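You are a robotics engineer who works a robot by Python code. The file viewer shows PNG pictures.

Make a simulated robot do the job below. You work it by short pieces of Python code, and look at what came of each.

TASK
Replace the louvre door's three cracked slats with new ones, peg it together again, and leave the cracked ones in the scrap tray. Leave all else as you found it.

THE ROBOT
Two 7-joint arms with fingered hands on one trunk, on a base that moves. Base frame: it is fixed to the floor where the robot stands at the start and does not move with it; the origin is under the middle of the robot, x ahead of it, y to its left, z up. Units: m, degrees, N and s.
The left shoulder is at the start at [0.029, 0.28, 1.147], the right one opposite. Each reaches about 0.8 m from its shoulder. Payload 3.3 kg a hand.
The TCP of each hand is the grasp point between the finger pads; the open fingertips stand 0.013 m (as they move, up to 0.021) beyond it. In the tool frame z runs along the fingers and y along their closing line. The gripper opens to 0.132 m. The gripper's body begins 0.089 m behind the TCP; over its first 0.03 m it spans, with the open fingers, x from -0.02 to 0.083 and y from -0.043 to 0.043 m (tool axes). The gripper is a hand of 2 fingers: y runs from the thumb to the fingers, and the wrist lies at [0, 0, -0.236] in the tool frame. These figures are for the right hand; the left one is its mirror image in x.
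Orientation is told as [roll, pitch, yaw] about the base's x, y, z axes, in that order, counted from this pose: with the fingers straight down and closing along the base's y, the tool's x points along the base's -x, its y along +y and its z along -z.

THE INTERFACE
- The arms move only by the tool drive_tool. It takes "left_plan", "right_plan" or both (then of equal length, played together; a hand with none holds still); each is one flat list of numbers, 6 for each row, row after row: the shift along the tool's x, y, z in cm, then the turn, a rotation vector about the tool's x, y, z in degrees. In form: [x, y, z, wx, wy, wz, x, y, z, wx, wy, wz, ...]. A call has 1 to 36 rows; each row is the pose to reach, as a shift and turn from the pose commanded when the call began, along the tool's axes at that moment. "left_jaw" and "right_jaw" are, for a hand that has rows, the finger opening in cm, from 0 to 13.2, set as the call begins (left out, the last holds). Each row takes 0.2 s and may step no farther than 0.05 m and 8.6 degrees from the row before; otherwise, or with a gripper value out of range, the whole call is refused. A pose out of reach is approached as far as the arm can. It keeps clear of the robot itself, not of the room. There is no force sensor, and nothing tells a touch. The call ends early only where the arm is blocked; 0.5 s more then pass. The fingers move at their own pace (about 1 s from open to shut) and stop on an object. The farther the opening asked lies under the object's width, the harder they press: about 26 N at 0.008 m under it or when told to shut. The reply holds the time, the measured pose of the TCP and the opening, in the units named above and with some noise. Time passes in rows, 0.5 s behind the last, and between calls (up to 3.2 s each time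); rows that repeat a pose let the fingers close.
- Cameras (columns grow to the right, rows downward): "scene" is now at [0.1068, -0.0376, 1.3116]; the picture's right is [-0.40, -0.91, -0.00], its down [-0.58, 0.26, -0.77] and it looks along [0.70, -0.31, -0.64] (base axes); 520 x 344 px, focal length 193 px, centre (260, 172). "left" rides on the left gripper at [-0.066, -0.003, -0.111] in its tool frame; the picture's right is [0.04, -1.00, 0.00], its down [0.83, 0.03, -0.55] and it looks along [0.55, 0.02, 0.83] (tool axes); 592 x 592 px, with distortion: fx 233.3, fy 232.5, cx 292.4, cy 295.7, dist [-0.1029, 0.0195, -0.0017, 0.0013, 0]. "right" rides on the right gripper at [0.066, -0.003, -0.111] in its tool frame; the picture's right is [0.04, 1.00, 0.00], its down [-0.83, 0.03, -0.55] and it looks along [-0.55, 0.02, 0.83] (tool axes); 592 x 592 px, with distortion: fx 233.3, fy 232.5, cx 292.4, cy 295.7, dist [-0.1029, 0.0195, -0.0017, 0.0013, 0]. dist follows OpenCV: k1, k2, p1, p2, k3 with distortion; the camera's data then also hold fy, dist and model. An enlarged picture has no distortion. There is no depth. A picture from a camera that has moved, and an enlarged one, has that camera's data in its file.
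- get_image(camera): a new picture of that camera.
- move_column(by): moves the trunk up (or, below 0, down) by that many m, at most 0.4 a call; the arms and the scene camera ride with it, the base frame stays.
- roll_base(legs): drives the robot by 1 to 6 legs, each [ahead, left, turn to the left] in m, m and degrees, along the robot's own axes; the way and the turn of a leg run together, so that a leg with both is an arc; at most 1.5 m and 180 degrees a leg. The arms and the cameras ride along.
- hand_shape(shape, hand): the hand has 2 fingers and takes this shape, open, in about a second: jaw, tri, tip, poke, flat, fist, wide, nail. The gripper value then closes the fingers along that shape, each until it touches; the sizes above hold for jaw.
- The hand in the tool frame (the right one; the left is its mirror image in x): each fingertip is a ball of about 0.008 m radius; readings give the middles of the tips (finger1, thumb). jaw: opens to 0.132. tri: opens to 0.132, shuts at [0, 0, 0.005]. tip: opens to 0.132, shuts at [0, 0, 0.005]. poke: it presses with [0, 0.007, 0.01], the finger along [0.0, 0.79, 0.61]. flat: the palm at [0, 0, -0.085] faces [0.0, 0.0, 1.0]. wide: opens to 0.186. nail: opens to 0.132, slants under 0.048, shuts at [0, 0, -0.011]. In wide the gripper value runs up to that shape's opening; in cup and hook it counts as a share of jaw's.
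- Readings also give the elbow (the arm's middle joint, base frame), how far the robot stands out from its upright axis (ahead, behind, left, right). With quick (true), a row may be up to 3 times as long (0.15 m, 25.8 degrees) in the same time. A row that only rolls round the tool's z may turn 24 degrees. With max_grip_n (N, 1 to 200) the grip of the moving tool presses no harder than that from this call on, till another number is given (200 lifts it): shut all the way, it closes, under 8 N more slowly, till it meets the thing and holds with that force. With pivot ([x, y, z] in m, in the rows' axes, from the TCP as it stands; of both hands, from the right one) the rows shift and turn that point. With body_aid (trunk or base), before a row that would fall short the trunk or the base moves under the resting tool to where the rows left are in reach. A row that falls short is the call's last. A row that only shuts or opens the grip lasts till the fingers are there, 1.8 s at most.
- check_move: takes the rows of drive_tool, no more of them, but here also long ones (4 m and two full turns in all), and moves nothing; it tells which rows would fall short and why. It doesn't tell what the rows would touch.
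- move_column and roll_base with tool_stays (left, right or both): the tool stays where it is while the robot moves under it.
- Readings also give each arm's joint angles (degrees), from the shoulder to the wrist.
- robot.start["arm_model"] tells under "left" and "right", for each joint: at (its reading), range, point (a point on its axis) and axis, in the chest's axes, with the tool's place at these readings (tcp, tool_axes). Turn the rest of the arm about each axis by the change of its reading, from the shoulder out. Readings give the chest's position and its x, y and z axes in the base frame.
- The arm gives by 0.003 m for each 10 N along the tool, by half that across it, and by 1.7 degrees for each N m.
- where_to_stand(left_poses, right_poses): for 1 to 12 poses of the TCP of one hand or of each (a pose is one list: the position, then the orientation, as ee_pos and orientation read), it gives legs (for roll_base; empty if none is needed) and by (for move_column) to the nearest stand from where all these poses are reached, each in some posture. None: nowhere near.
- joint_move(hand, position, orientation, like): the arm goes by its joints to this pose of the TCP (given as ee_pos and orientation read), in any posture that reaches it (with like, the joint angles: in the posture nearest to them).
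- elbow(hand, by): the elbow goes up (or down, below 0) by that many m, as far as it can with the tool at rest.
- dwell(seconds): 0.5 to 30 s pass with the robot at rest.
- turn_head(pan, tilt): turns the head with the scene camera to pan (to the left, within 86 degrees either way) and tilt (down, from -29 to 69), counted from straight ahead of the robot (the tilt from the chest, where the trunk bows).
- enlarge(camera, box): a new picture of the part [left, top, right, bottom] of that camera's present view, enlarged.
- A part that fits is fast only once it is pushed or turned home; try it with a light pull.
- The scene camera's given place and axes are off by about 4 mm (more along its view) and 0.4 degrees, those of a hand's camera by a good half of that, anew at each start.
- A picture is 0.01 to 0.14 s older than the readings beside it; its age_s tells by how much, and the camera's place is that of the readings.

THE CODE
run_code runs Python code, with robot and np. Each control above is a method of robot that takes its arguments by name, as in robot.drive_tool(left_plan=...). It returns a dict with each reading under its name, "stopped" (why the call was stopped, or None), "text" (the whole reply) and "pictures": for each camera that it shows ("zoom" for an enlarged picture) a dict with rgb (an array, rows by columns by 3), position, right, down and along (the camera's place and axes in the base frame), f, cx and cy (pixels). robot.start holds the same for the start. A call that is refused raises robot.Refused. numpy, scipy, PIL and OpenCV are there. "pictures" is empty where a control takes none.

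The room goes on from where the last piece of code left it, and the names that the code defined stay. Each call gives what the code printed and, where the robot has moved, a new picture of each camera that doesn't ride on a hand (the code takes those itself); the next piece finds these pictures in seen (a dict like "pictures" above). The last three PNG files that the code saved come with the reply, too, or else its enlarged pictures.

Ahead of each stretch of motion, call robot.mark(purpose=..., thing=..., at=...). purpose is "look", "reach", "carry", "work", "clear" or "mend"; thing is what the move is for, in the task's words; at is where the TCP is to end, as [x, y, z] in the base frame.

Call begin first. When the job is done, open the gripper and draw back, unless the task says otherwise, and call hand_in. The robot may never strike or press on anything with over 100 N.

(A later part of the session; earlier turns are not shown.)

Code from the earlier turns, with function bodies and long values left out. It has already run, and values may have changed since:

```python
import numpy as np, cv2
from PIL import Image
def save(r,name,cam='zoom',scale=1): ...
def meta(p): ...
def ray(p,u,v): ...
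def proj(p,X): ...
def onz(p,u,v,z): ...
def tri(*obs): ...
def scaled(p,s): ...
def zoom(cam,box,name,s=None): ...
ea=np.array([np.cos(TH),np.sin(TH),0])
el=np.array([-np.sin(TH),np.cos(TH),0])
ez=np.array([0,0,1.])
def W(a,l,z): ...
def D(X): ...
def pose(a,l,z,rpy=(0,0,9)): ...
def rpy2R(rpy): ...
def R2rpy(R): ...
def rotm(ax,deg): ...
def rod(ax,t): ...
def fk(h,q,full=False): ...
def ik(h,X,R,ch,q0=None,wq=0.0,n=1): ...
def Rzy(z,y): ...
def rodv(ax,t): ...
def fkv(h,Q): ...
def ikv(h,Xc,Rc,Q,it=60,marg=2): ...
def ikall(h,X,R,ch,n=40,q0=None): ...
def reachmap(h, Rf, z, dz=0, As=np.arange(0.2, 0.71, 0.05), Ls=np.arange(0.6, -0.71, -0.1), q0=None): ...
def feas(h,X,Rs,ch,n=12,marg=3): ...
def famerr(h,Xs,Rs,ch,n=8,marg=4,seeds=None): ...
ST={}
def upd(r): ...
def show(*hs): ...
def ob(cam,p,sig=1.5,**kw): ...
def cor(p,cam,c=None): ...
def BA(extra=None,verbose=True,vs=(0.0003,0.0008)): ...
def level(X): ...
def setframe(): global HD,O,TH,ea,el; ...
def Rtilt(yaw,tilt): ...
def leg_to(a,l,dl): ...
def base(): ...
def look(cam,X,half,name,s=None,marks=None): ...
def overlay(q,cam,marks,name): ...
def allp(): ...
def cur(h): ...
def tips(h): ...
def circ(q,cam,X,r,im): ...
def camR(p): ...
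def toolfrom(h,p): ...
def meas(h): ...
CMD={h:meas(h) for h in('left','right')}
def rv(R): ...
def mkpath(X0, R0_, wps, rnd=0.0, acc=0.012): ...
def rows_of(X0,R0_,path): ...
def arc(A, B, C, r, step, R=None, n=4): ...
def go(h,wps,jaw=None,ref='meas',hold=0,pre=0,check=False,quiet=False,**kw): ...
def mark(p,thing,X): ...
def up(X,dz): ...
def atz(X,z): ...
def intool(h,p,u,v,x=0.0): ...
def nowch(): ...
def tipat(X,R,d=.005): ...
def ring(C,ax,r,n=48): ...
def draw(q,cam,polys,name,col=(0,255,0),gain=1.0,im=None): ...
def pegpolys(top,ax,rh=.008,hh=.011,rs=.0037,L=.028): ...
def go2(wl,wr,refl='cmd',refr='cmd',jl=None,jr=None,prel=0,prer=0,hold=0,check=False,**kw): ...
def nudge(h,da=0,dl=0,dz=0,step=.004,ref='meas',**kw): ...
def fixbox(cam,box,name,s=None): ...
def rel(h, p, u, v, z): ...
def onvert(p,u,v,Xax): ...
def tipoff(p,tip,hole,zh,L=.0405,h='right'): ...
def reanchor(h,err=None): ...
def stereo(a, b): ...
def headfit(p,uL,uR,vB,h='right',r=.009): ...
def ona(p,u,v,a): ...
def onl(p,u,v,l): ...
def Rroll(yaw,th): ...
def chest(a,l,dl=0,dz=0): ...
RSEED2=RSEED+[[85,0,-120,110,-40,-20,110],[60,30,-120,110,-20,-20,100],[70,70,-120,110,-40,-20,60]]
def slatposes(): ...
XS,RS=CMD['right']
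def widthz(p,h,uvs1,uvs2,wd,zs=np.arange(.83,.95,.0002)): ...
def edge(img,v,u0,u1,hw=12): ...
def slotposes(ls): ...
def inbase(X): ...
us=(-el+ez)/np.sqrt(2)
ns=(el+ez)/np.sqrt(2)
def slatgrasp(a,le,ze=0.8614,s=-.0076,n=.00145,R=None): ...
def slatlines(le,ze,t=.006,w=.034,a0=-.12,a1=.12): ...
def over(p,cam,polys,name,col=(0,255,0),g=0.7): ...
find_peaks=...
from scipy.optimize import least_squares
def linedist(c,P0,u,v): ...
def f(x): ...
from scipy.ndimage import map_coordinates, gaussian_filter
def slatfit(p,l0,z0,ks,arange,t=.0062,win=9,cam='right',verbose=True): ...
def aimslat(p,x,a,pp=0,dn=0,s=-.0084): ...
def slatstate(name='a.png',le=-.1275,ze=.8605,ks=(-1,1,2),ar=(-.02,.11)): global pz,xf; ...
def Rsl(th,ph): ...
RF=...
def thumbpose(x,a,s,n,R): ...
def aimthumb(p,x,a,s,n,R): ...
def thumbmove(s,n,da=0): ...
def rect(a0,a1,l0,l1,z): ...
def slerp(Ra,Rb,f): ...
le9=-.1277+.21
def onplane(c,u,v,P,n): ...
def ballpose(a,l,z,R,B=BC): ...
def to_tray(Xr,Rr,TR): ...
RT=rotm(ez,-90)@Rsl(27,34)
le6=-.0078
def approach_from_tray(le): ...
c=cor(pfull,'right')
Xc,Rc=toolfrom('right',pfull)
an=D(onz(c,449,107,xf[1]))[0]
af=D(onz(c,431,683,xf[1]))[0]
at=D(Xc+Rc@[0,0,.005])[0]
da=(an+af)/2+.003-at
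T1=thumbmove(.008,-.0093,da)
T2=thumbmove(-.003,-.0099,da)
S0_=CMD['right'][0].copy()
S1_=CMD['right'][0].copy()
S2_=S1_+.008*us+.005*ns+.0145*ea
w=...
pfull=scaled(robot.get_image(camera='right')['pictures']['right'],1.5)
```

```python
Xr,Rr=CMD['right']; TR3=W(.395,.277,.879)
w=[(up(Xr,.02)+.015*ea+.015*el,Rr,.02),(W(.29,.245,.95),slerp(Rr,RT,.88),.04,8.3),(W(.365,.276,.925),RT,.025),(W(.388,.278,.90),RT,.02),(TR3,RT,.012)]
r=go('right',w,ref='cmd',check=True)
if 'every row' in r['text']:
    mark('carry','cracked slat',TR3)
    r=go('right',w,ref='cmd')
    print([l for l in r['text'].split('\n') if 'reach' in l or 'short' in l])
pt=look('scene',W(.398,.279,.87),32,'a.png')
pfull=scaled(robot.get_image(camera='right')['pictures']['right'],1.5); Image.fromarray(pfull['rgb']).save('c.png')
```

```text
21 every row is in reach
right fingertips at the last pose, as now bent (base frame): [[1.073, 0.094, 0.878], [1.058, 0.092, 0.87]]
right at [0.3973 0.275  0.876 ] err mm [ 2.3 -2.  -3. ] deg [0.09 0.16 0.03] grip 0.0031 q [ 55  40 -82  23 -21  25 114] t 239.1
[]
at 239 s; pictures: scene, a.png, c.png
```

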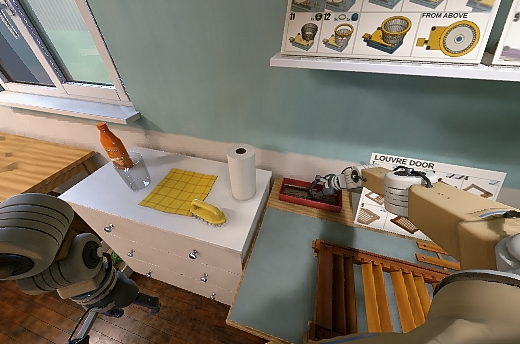

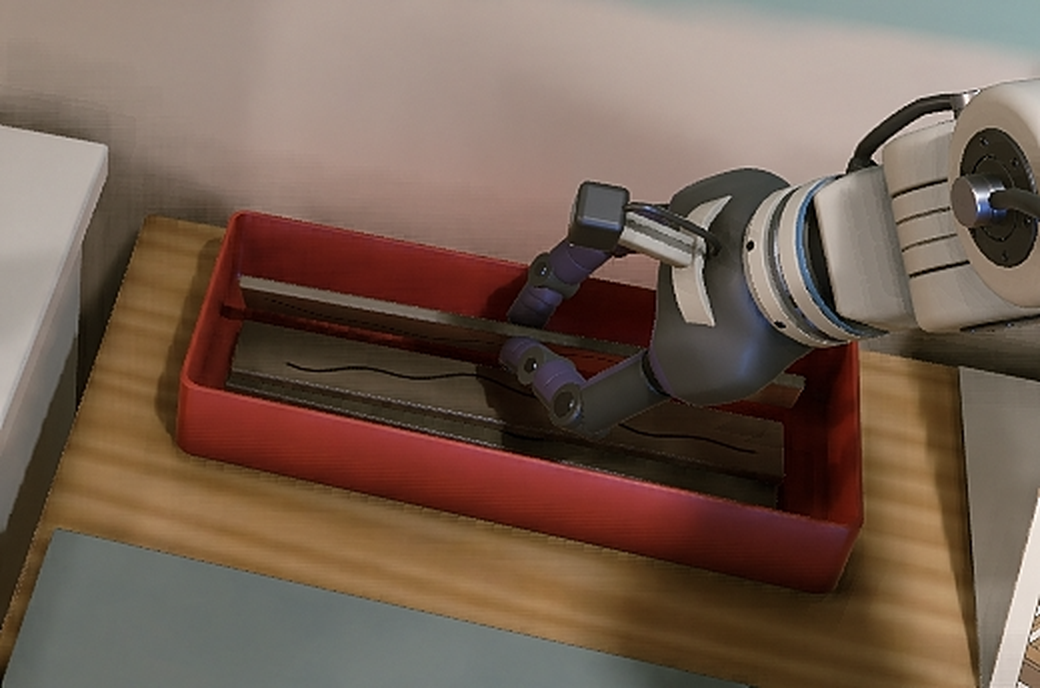

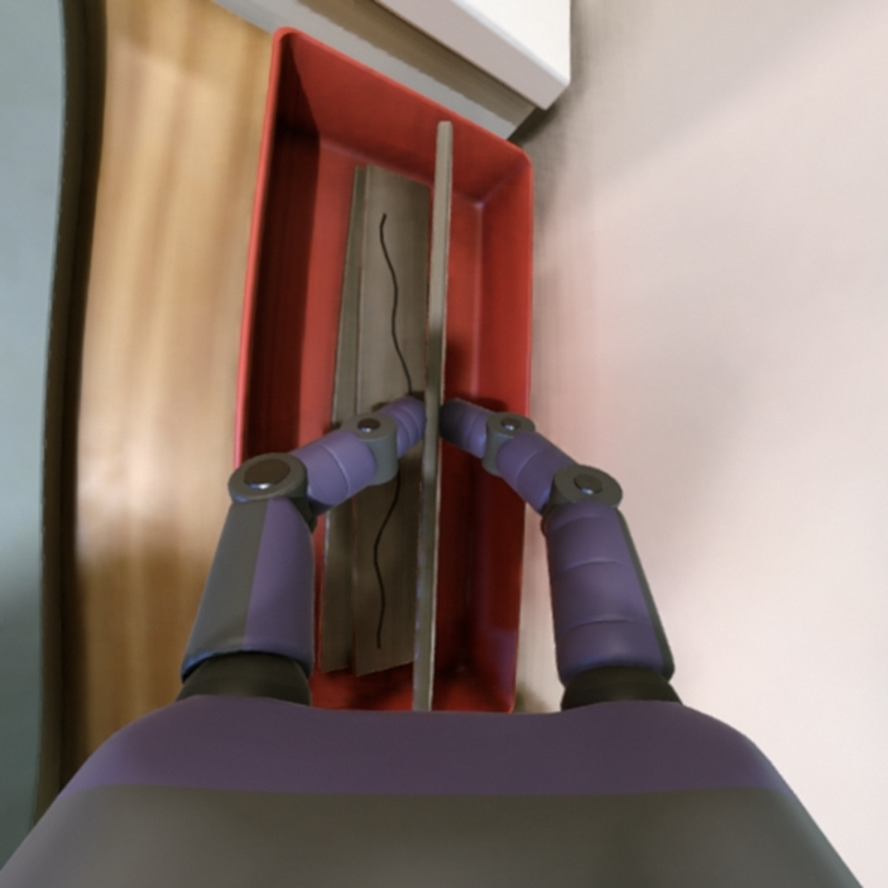

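```python
Xs=[];Rs=[]
for l in (-.35,-.426,-.528):
    for z in (.865,.93): Xs.append(W(-.027,l,z)); Rs.append(Rsl(0,28))
for l,th,ph in ((-.128,30,40),(-.008,37,28),(.082,37,28)):
    for d in (.02,.07): Xs.append(W(0,l,.8605)+d*us); Rs.append(Rsl(th,ph))
Xs+= [W(.192,-.33,.848),W(.247,-.35,.848),W(.125,0,.87),W(-.125,0,.87),W(-.125,0,.92)]; Rs+=[RS]*5
for st in [(-.345,.02,20),(-.345,.0,15),(-.345,-.03,10),(-.345,.03,10),(-.345,.05,15)]:
    ch=chest(*st,0); e,Q=famerr('right',Xs,Rs,ch,seeds=RSEED2,marg=6)
    sh=ch[0]+ch[1]@[.029,-.28,0]
    dist=[round(float(np.linalg.norm(X-.236*R[:,2]-sh)),2) for X,R in zip(Xs,Rs)]
    print(st,(e*1e3).round(0),dist)
```

```text
(-0.345, 0.02, 20) [0. 0. 0. 0. 0. 0. 0. 0. 0. 0. 0. 0. 0. 1. 0. 0. 0.] [0.42, 0.38, 0.44, 0.41, 0.5, 0.46, 0.48, 0.46, 0.45, 0.42, 0.48, 0.44, 0.49, 0.54, 0.48, 0.35, 0.31]
(-0.345, 0.0, 15) [ 0.  0.  0.  0.  0.  0.  0.  0.  0.  0.  0.  0.  0. 19.  0.  0.  0.] [0.43, 0.39, 0.45, 0.41, 0.49, 0.46, 0.5, 0.48, 0.48, 0.45, 0.51, 0.47, 0.5, 0.56, 0.51, 0.37, 0.34]
(-0.345, -0.03, 10) [ 0.  0.  0.  0.  0.  0.  0.  0.  0.  0.  0.  0.  0. 32. 19.  0.  0.] [0.44, 0.4, 0.45, 0.42, 0.49, 0.46, 0.52, 0.5, 0.5, 0.47, 0.54, 0.5, 0.52, 0.57, 0.55, 0.41, 0.38]
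(-0.345, 0.03, 10) [ 0.  0.  0.  0.  6.  0.  0.  0.  0.  0.  0.  0.  0. 37.  0.  0.  0.] [0.45, 0.41, 0.47, 0.44, 0.52, 0.49, 0.52, 0.5, 0.49, 0.46, 0.51, 0.48, 0.53, 0.58, 0.51, 0.37, 0.34]
(-0.345, 0.05, 15) [ 0.  0.  0.  0.  2.  0.  0.  0.  0.  0.  0.  0.  0. 26.  0.  0.  0.] [0.44, 0.4, 0.47, 0.43, 0.52, 0.49, 0.5, 0.48, 0.47, 0.44, 0.49, 0.45, 0.51, 0.56, 0.48, 0.34, 0.31]
at 239 s; pictures: none, as the robot has not moved
```

```python
RC=Rsl(0,28); RH=rotm(ez,20)@RC; XH=W(.056,.05,.95)
w=[(W(.385,.277,.90),RT,.018),(W(.36,.272,.925),RT,.025),(W(.27,.23,.948),slerp(RT,RH,.2),.04,8.3),(XH,RH,.04,8.3)]
r=go('right',w,ref='cmd',check=True)
mark('clear','cracked slat',XH)
r=go('right',[],ref='cmd',jaw=1.8,hold=2,max_grip_n=200) if False else go('right',[],ref='cmd',jaw=1.0,hold=2,max_grip_n=200)
r=go('right',w[:2],ref='cmd') if False else go('right',w,ref='cmd')
pt=look('scene',W(.398,.279,.87),32,'a.png')
mark('reach','new slat',W(-.027,-.35,.865))
lg=leg_to(-.344,.02,20.7); r=upd(robot.roll_base(legs=[lg])); print(r['stopped']); base()
for h in ('left','right'): CMD[h]=meas(h); print(h,D(CMD[h][0]))
pfull=scaled(robot.get_image(camera='right')['pictures']['right'],1.5); Image.fromarray(pfull['rgb']).save('c.png')
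p2=look('scene',W(0,0,.86),60,'b.png')
```

```text
19 every row is in reach
right fingertips at the last pose, as now bent (base frame): [[0.756, -0.176, 0.945], [0.764, -0.191, 0.945]]
right at [0.3974 0.2749 0.8762] err mm [ 2.4 -2.1 -2.8] deg [ 0.1   0.16 -0.  ] grip 0.0113 q [ 55  40 -82  24 -21  25 114] t 240.6
right at [0.0569 0.0492 0.9492] err mm [ 0.9 -0.8 -0.8] deg [-0.05  0.14  0.15] grip 0.0119 q [  84   74 -114  101  -81   13   45] t 244.7
None
base [-0.3487  0.025 ] 20.9 [0.3623, -0.2595, 28.8]
left [-0.1128  0.2896  1.0048]
right [-0.0376 -0.3497  0.9497]
at 247 s; pictures: scene, a.png, c.png, b.png
```

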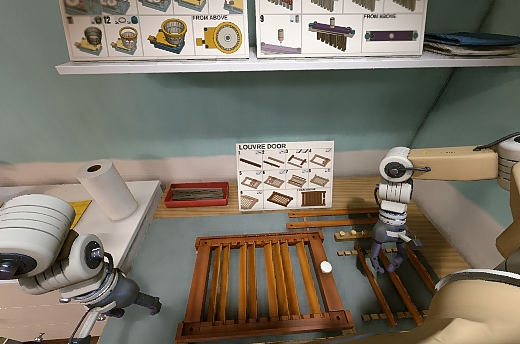

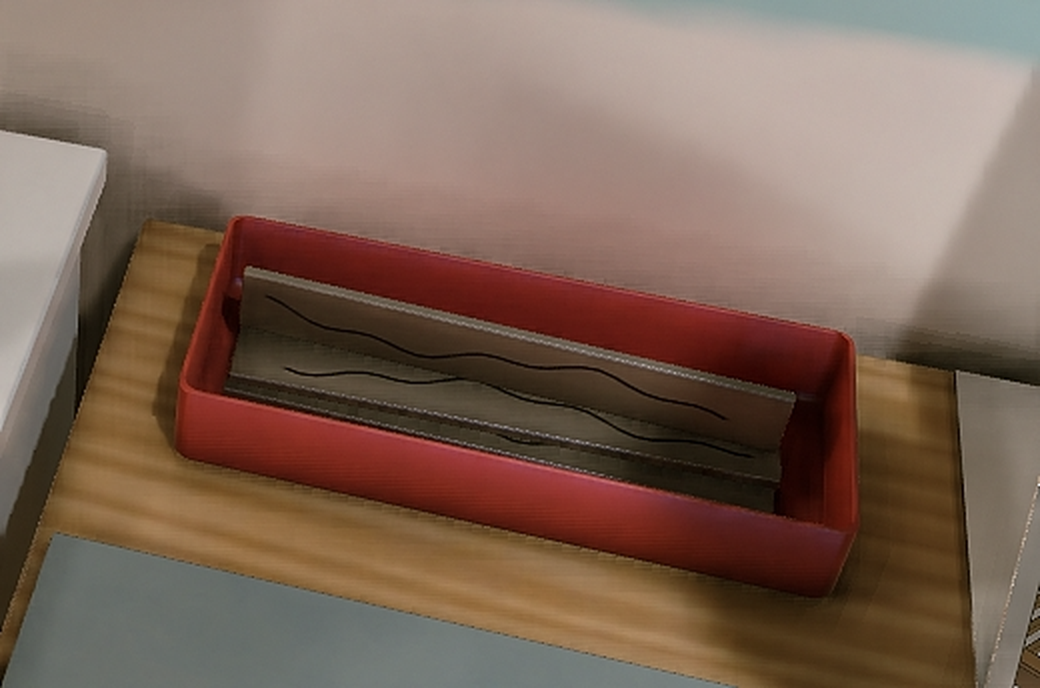

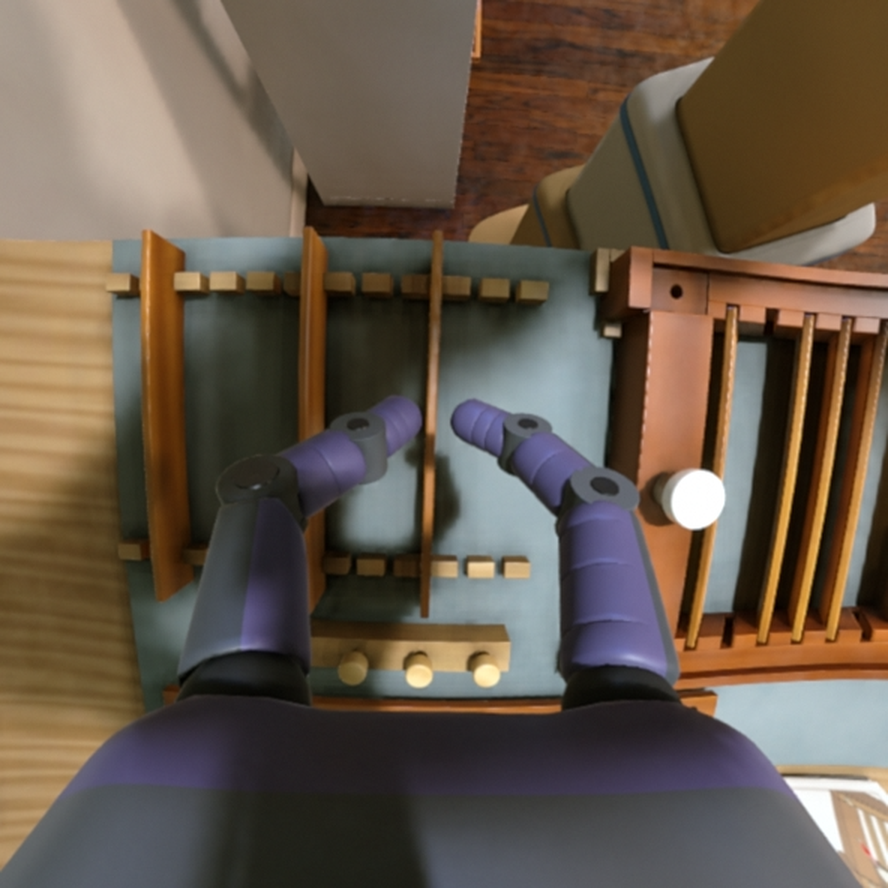

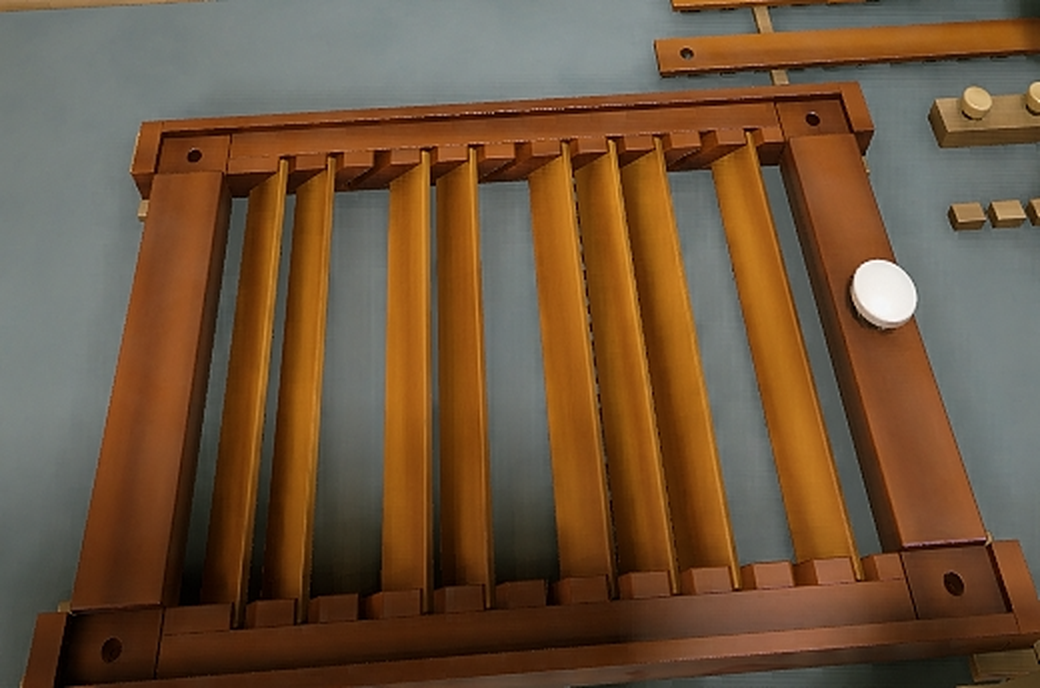

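```python
pA=zoom('right',[250,135,330,215],'a.png'); pB=zoom('right',[245,350,325,430],'b.png')
c=cor(pfull,'right')
for nm,(u,v) in {'A near':(438,231),'A far':(424,616),'B near':(309,228),'C near':(146,231),'C far':(161,600),'s1 near':(732,307),'s1 far':(691,649)}.items(): print(nm,D(onz(c,u,v,.8655 if nm[0]!='s' else .862)))
```

```text
A near [-0.1483 -0.3513  0.8655]
A far [ 0.0908 -0.3512  0.8655]
B near [-0.148  -0.4275  0.8655]
C near [-0.1474 -0.531   0.8655]
C far [ 0.0913 -0.5305  0.8655]
s1 near [-0.1187 -0.1584  0.862 ]
s1 far [ 0.1228 -0.1559  0.862 ]
at 247 s; pictures: a.png, b.png
```

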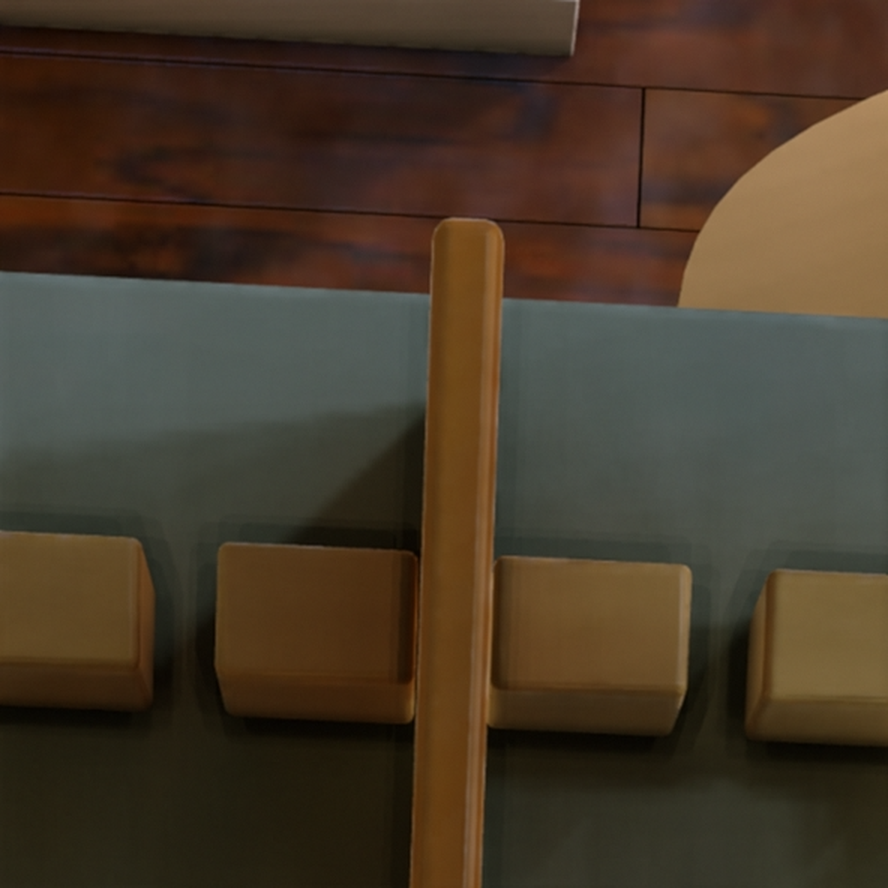

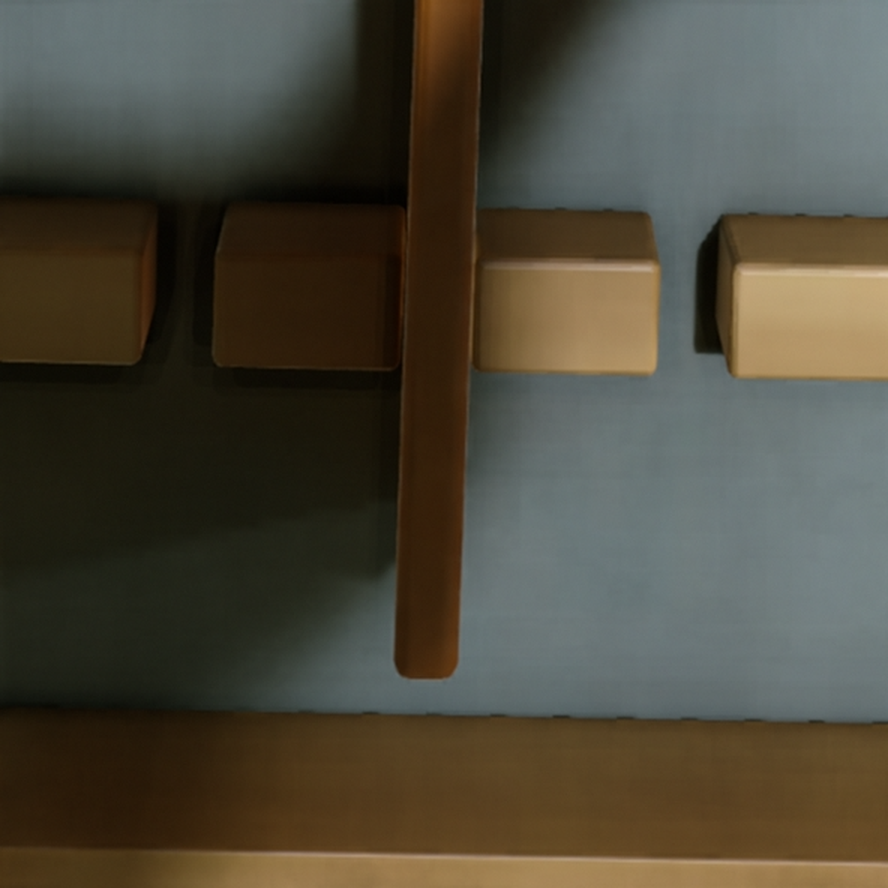

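```python
BC=np.array([0,-.0005,.0047])
pHi=pfull; pA1,pB1=pA,pB
T=ballpose(-.0287,-.3513,.879,RC,BC)
r=go('right',[(up(T,.02),RC,.025),(T,RC,.012)],ref='cmd',hold=2)
pfull=scaled(robot.get_image(camera='right')['pictures']['right'],1.5); Image.fromarray(pfull['rgb']).save('c.png')
pA=zoom('right',[252,60,332,140],'a.png'); pB=zoom('right',[245,410,325,490],'b.png')
```

```text
right at [-0.0252 -0.3508  0.8828] err mm [ 1.3 -0.  -0.4] deg [0.14 0.1  0.15] grip 0.0119 q [  76   65 -120   87  -68   15   40] t 249.6
at 250 s; pictures: scene, c.png, a.png, b.png
```

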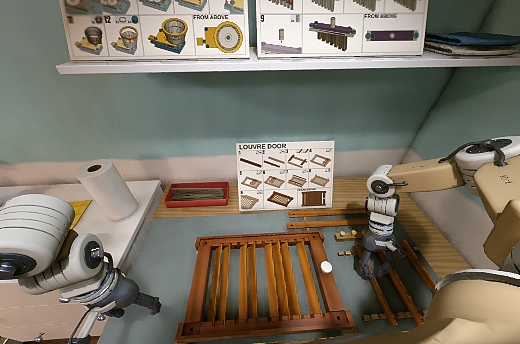

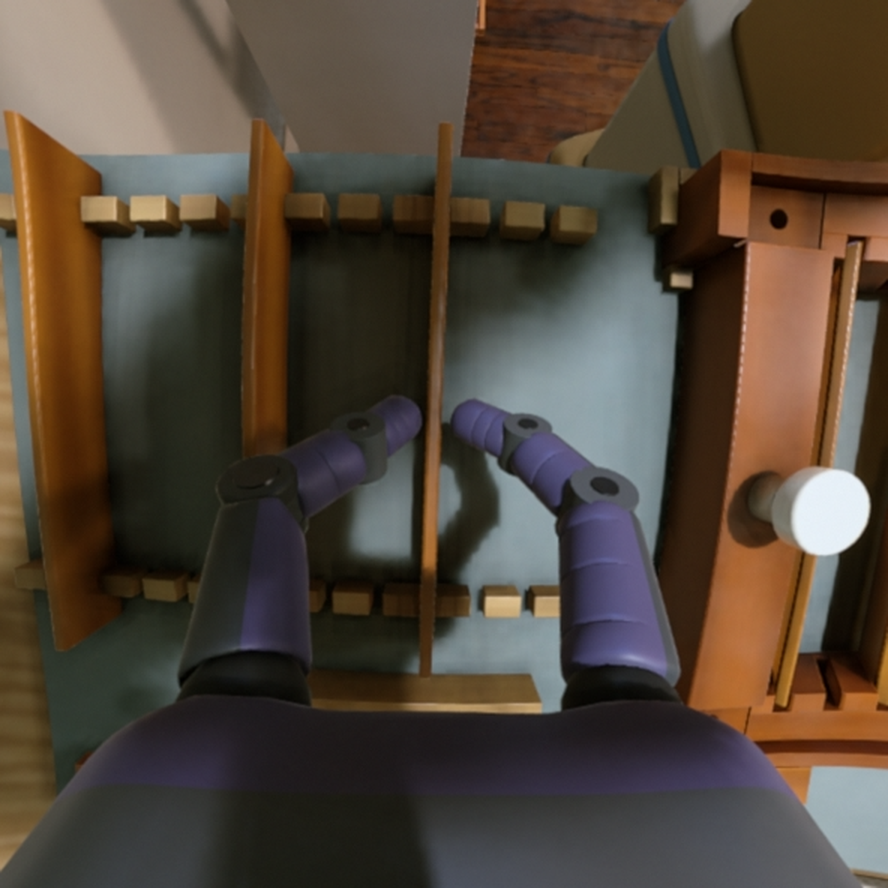

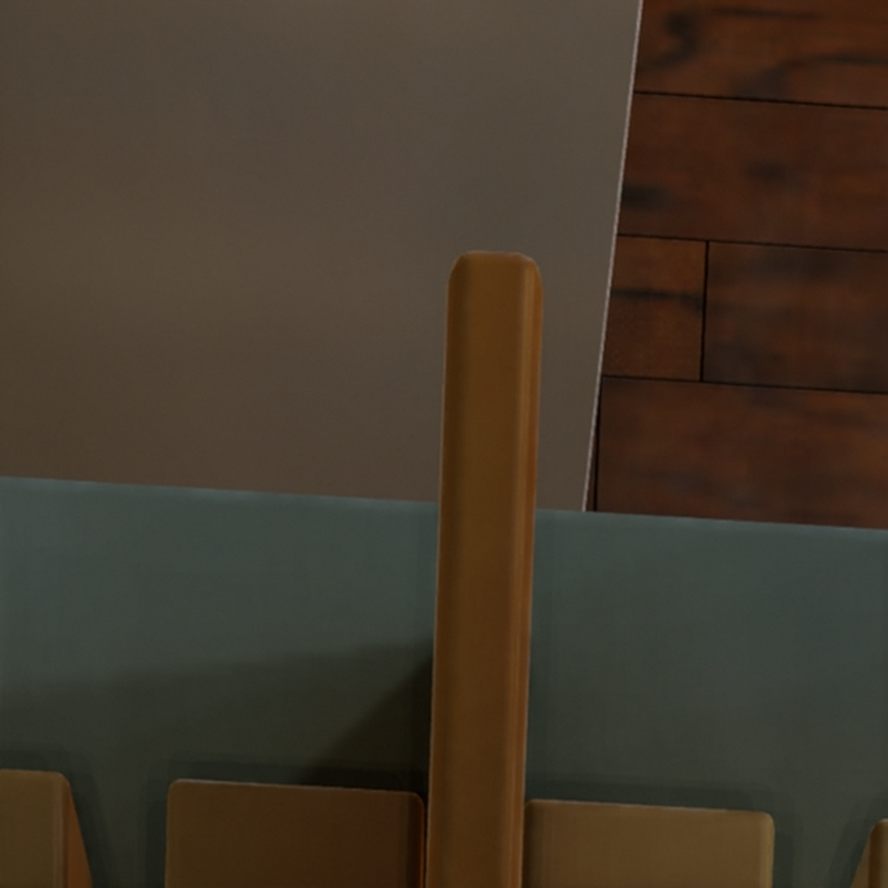

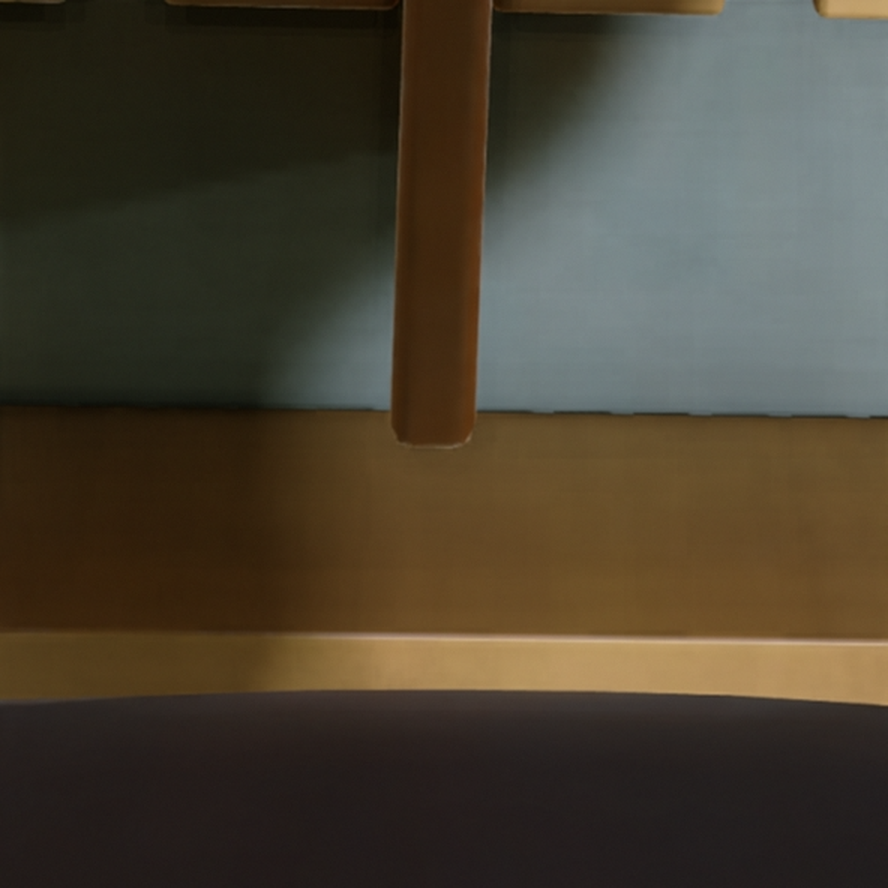

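```python
Nn,r1=tri((cor(pA1,'right'),468,218),(cor(pA,'right'),495,252)); Ff,r2=tri((cor(pB1,'right'),426,679),(cor(pB,'right'),433,447))
print(D(Nn),r1,D(Ff),r2,np.linalg.norm(Nn-Ff))
def relD(p,u,v,z):
    Xc,Rc=toolfrom('right',p); return (D(onz(cor(p,'right'),u,v,z))-D(Xc+Rc@BC))*1e3
for z in (.863,.864,.865,.866):
    a=relD(pA,495,252,z); b=relD(pB,433,447,z); print(z,a.round(1),b.round(1),round(b[0]-a[0],1))
print(D(toolfrom('right',pA)[0]),D(toolfrom('right',pB)[0]),D(toolfrom('right',pA1)[0]))
```

```text
[-0.1498 -0.3512  0.8634] [0.0002, 0.0002] [ 0.0927 -0.3508  0.8656] [0.0002, 0.0002] 0.242513673420678
0.863 [-122.7   -0.   -15.6] [122.4   0.5 -15.6] 245.1
0.864 [-121.9   -0.   -14.6] [121.5   0.4 -14.6] 243.4
0.865 [-121.1   -0.   -13.6] [120.7   0.4 -13.6] 241.7
0.866 [-120.3   -0.   -12.6] [119.8   0.4 -12.6] 240.0
[-0.0252 -0.3508  0.8828] [-0.0252 -0.3508  0.8828] [-0.0376 -0.3497  0.9497]
at 250 s; pictures: none, as the robot has not moved
```

```python
Xr,_=CMD['right']
GA=Xr+(-.0002*ea+.0002*el-.0181*ez)
r=go('right',[(GA,RC,.008)],ref='cmd')
r=go('right',[],jaw=0,ref='cmd',hold=1,max_grip_n=10)
print(ST['right_fingertips'])
pA=zoom('right',[252,40,332,120],'a.png'); pG=scaled(robot.get_image(camera='right')['pictures']['right'],1.5); Image.fromarray(pG['rgb']).save('c.png')
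DEP=.0045
def slatpose(le,a,s,n,th,ph,ze=.8605,dep=None):
    dep=DEP if dep is None else dep
    R=Rsl(th,ph); uS=-Rroll(0,th)[:,2]
    return W(a,le,ze)+s*us+n*ns+(.032-dep)*uS-R@BC, R
PI9,RI=slatpose(le9,.0013,.016,.003,37,28)
print(D(PI9))
w=[(up(GA,.018),RC,.008),(up(GA,.06),RC,.025),(up(GA,.078)+.03*el+.004*ea,slerp(RC,RI,.1),.03),(PI9+.045*ez-.06*el,RI,.045),(PI9+.02*ez-.015*el,RI,.025),(PI9,RI,.01)]
r=go('right',w,ref='cmd',check=True)
```

```text
right at [-0.026  -0.3498  0.8641] err mm [ 0.7  0.8 -1. ] deg [0.1  0.1  0.15] grip 0.0119 q [  73   63 -120   83  -65   15   40] t 250.7
right at [-0.0239 -0.3514  0.8625] err mm [ 2.8 -0.8 -2.6] deg [0.15 0.11 0.08] grip 0.0032 q [  72   63 -120   83  -65   15   40] t 251.8
[[0.0001, 0.0081, 0.0046], [-0.0002, -0.0087, 0.0039]]
[0.0035 0.0545 0.8995]
19 every row is in reach
right fingertips at the last pose, as now bent (base frame): [[0.705, -0.173, 0.899], [0.707, -0.187, 0.89]]
at 252 s; pictures: scene, a.png, c.png
```

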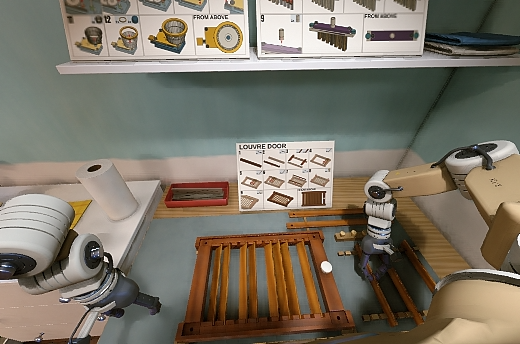

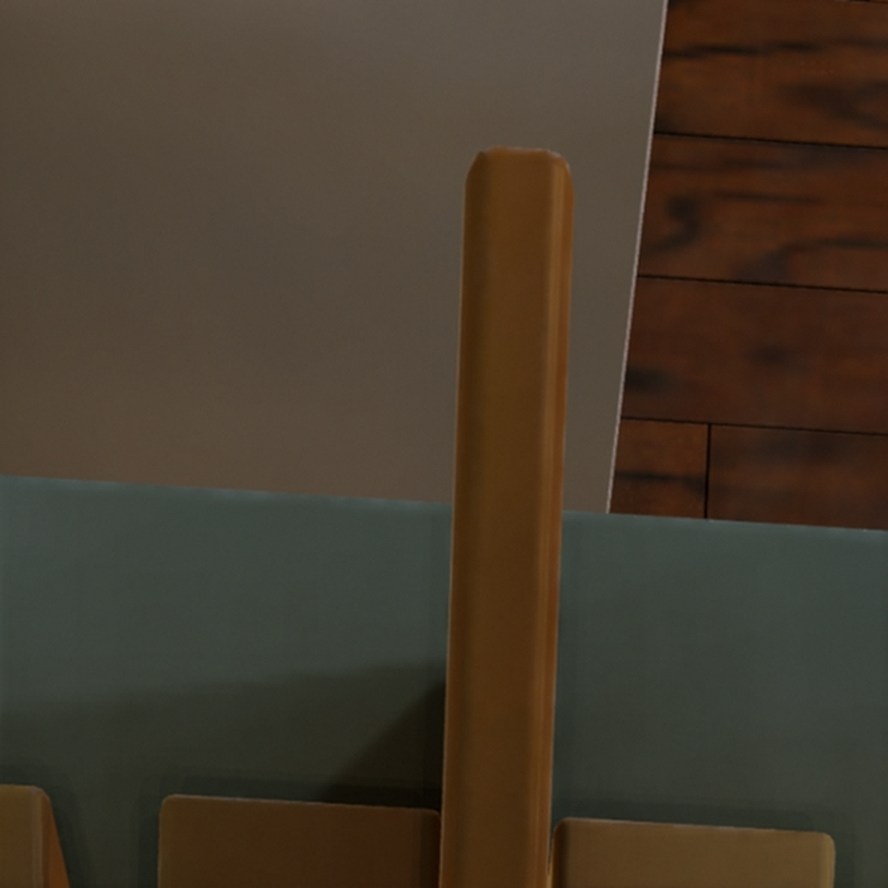

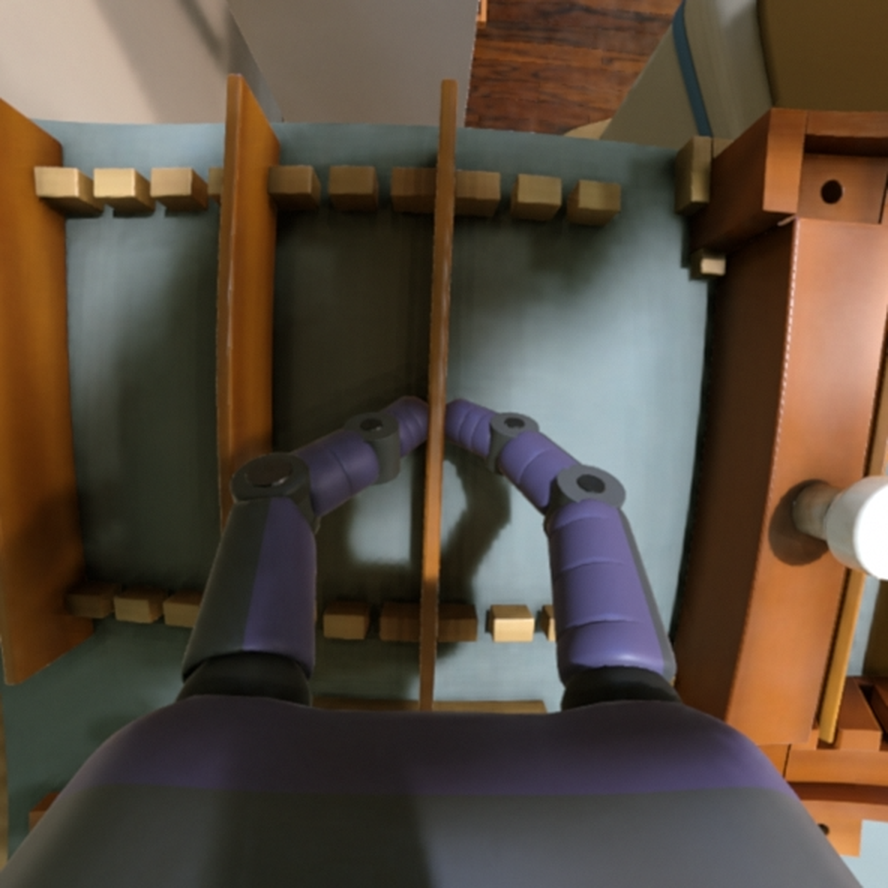

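```python
mark('carry','new slat',slatpose(le9,.0013,-.011,0,37,28)[0])
r=go('right',w,ref='cmd',hold=2)
print(ST['right_fingertips'])
pfull=scaled(robot.get_image(camera='right')['pictures']['right'],1.5); Image.fromarray(pfull['rgb']).save('c.png')
pA2=zoom('right',[252,40,332,120],'a.png')
p2=look('scene',W(0,.07,.87),55,'b.png')
```

```text
right at [0.0054 0.052  0.8975] err mm [ 1.9 -2.5 -2. ] deg [-0.04  0.28  0.04] grip 0.0028 q [  66   28 -102   72  -44   29   56] t 256.7
[[0.0001, 0.0081, 0.0046], [-0.0002, -0.0087, 0.0039]]
at 257 s; pictures: scene, c.png, a.png, b.png
```

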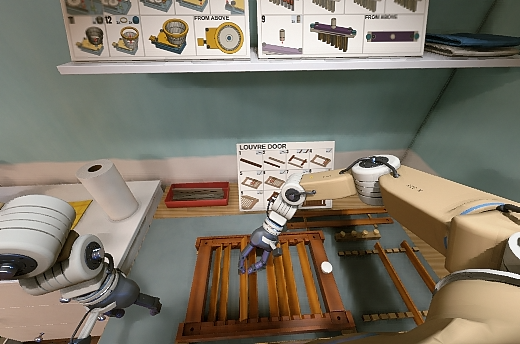

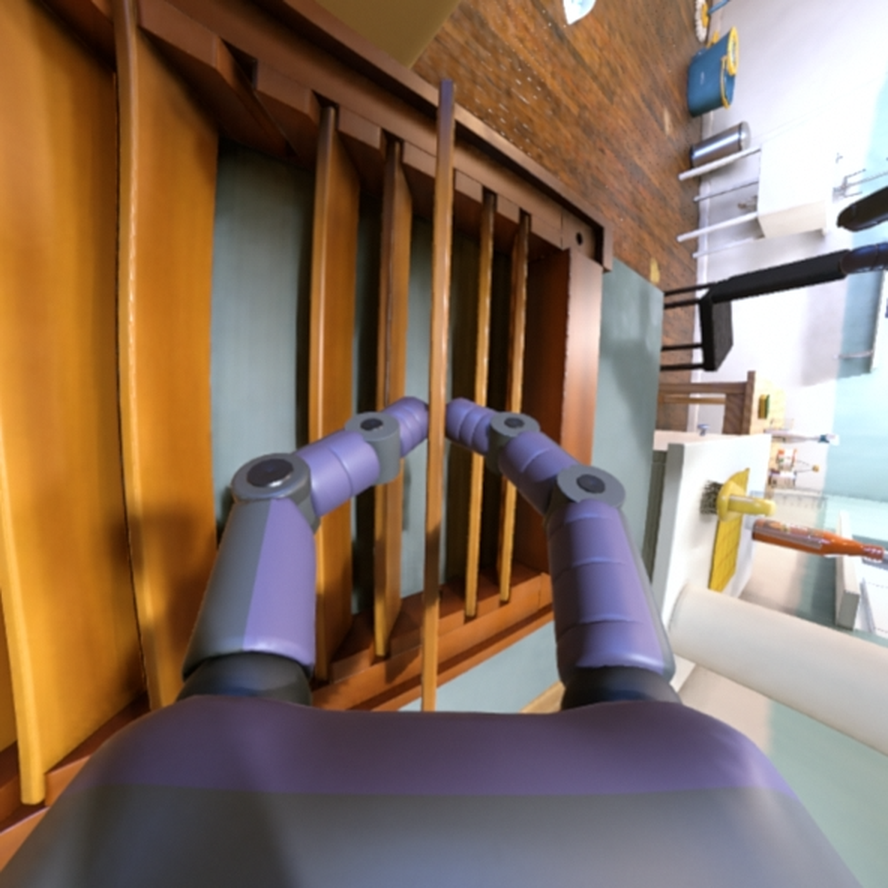

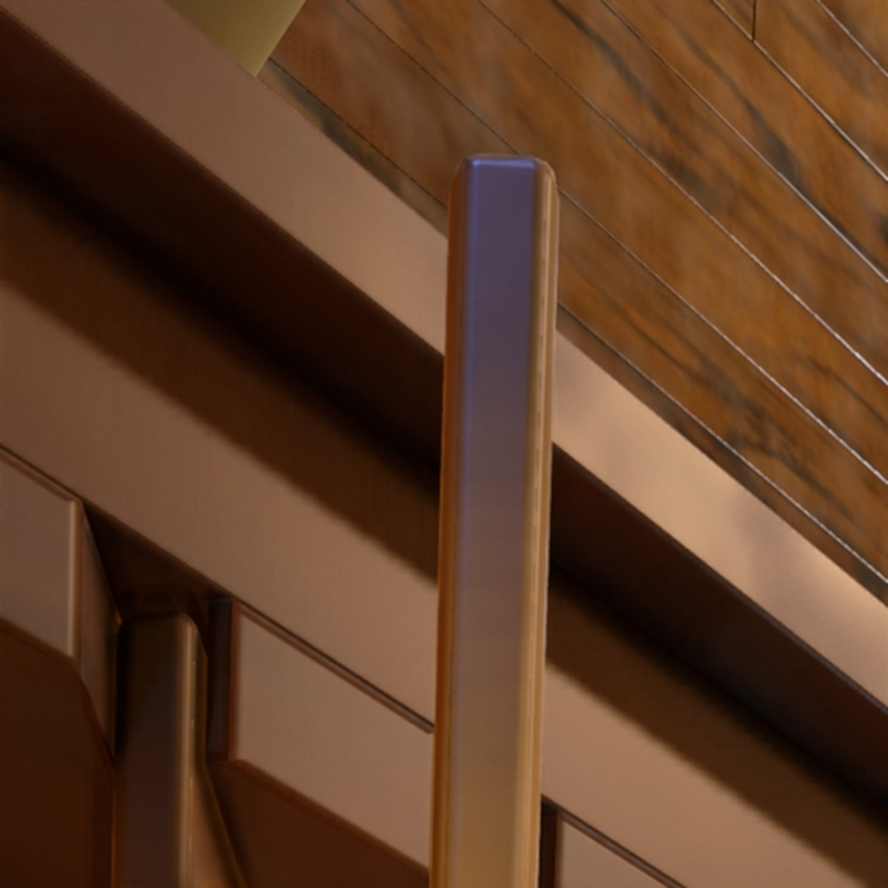

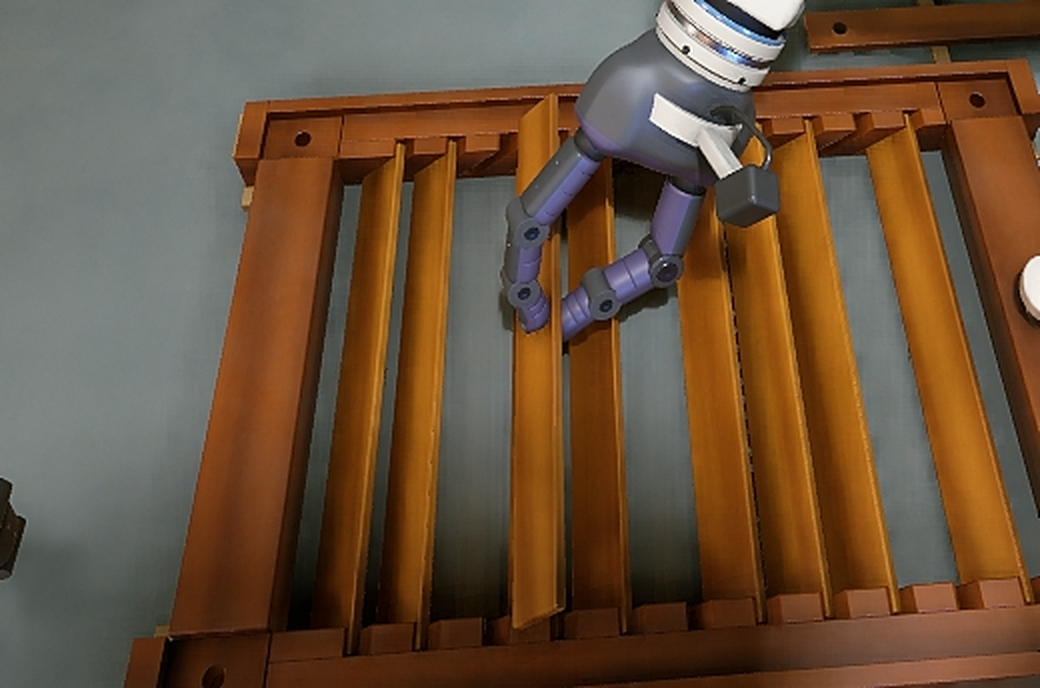

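```python
pz=zoom('right',[162,130,422,470],'a.png')
def slatfit3(p,l0,z0,ks,arange,t=.0062,win=9):
    c=cor(p,'right'); I=gaussian_filter(p['rgb'].astype(float).sum(2),0.8); x=np.array([l0,z0,0,0.])
    def PP(x,k,a): return W(a,x[0]+.03*k+x[2]*a,x[1]+x[3]*a)-t/2*ns
    for wn in (win,4):
        ob=[]
        for k in ks:
            for a in np.arange(*arange,.004):
                P=PP(x,k,a); A,B=proj(c,np.array([P,P+.01*ea])); C=proj(c,P+.001*ns)[0]
                if not(15<A[0]<I.shape[1]-15 and 15<A[1]<I.shape[0]-15): continue
                tt=(B-A)/np.linalg.norm(B-A); nn=np.array([tt[1],-tt[0]]); nn*=np.sign(nn@(C-A))
                o=np.arange(-wn-1,wn+1.01,.5); pr_=map_coordinates(I,[A[1]+nn[1]*o,A[0]+nn[0]*o],order=1); g=pr_[4:]-pr_[:-4]; oo=o[2:-2]
                if g.max()<20: continue
                pk,_=find_peaks(g,height=g.max()*.4)
                if len(pk): ob.append((k,a,nn,A+nn*oo[pk[0]]))
        fn=lambda y:[float((uv-proj(c,PP(y,k,a))[0])@nn) for k,a,nn,uv in ob]+[y[3]*300]
        s=least_squares(fn,x,x_scale=.001,loss='cauchy',f_scale=1.0); x=s.x
    print('fit',x[:2].round(5),'yaw,pitch deg',np.degrees(x[2:]).round(2),[(k,sum(1 for o,f_ in zip(ob,s.fun) if o[0]==k and abs(f_)<1.5)) for k in ks])
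    return x
x4=slatfit3(pz,le9,.8605,(-2,-1,1,2),(-.11,.11))
over(pz,'right',[[W(a,x4[0]+.03*k+x4[2]*a,x4[1]+x4[3]*a)+sg*.0031*ns for a in (-.12,.12)] for k in (-2,-1,1,2) for sg in (-1,1)],'a.png')
def toolray(p,u,v):
    X,R=toolfrom('right',p); o,d=ray(cor(p,'right'),u,v); return R.T@(o-X),R.T@d
def slat_tool(p,u,v,ph,dep):
    # point on the top face plane; coordinates: along slat (a), tool y
    o,d=toolray(p,u,v); uS=Rsl(0,ph).T@ez; ax=Rsl(0,ph).T@ea
    X=o+d*((BC+dep*uS-o)@uS)/(d@uS); return np.array([(X-BC)@ax,X[1]])*1e3
for dep in (.004,.005,.006): print(dep,slat_tool(pA,520,149,28,dep),slat_tool(pA2,503,157,28,dep),slat_tool(pG,427,700,28,dep),slat_tool(pfull,429.5,700,28,dep))
c=cor(pA2,'right')
print('tooth back',D(onz(c,232,598,.864)),D(onz(c,430,730,.864)),D(onz(c,565,815,.864)),'slat8 end',D(onz(c,160,613,.8605)),'tooth front',D(onz(c,232,760,.864)))
print('ball',D(toolfrom('right',pA2)[0]+toolfrom('right',pA2)[1]@BC))
```

```text
fit [0.0812 0.8609] yaw,pitch deg [-0.07  0.05] [(-2, 24), (-1, 38), (1, 37), (2, 41)]
0.004 [-122.8794    0.3423] [-122.4303   -0.5779] [116.2497   0.3146] [116.2249   1.3526]
0.005 [-121.9313    0.3258] [-121.4857   -0.587 ] [115.2914   0.2984] [115.2668   1.3281]
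0.006 [-120.9832    0.3093] [-120.5412   -0.5961] [114.3331   0.2821] [114.3087   1.3036]
tooth back [-0.1184  0.0552  0.864 ] [-0.1181  0.0725  0.864 ] [-0.1183  0.0858  0.864 ] slat8 end [-0.1177  0.0515  0.8605] tooth front [-0.1082  0.0555  0.864 ]
ball [0.0032 0.0541 0.8939]
at 257 s; pictures: a.png
```

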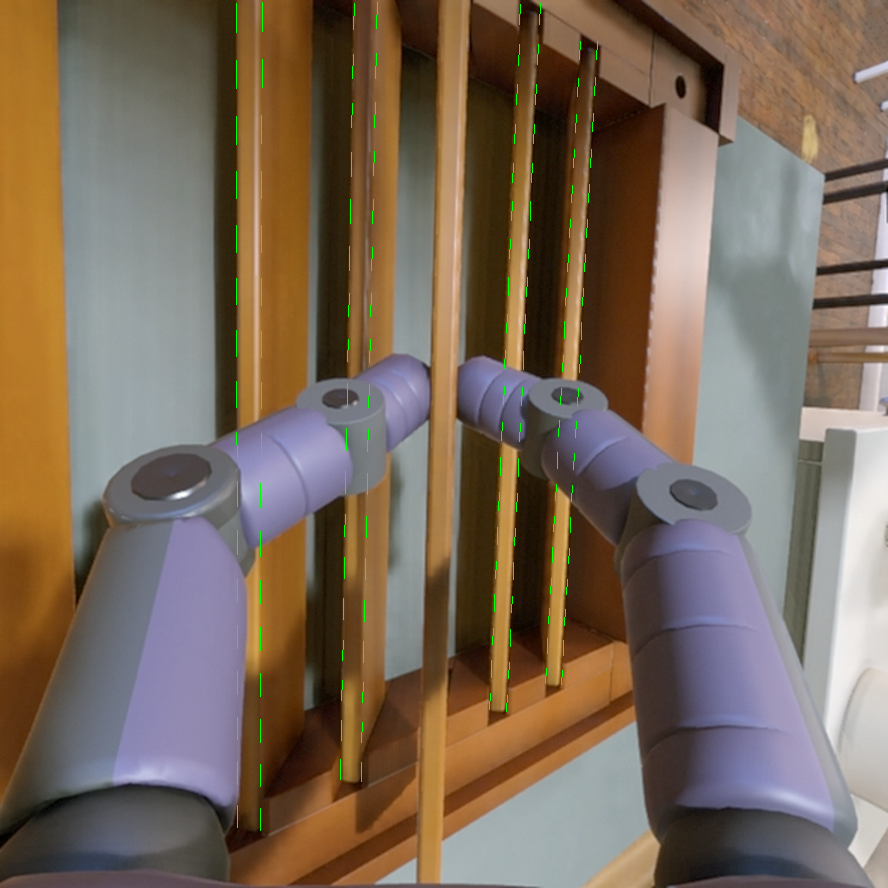

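```python
pB2=zoom('right',[235,385,325,475],'a.png')
g=(np.clip((pB2['rgb']/255.)**0.6,0,1)*255).astype(np.uint8); Image.fromarray(g).save('a.png')
pS1=look('scene',W(-.118,.07,.87),16,'b.png'); pS2=look('scene',W(.122,.07,.87),16,'c.png')
```

```text
at 257 s; pictures: a.png, b.png, c.png
```

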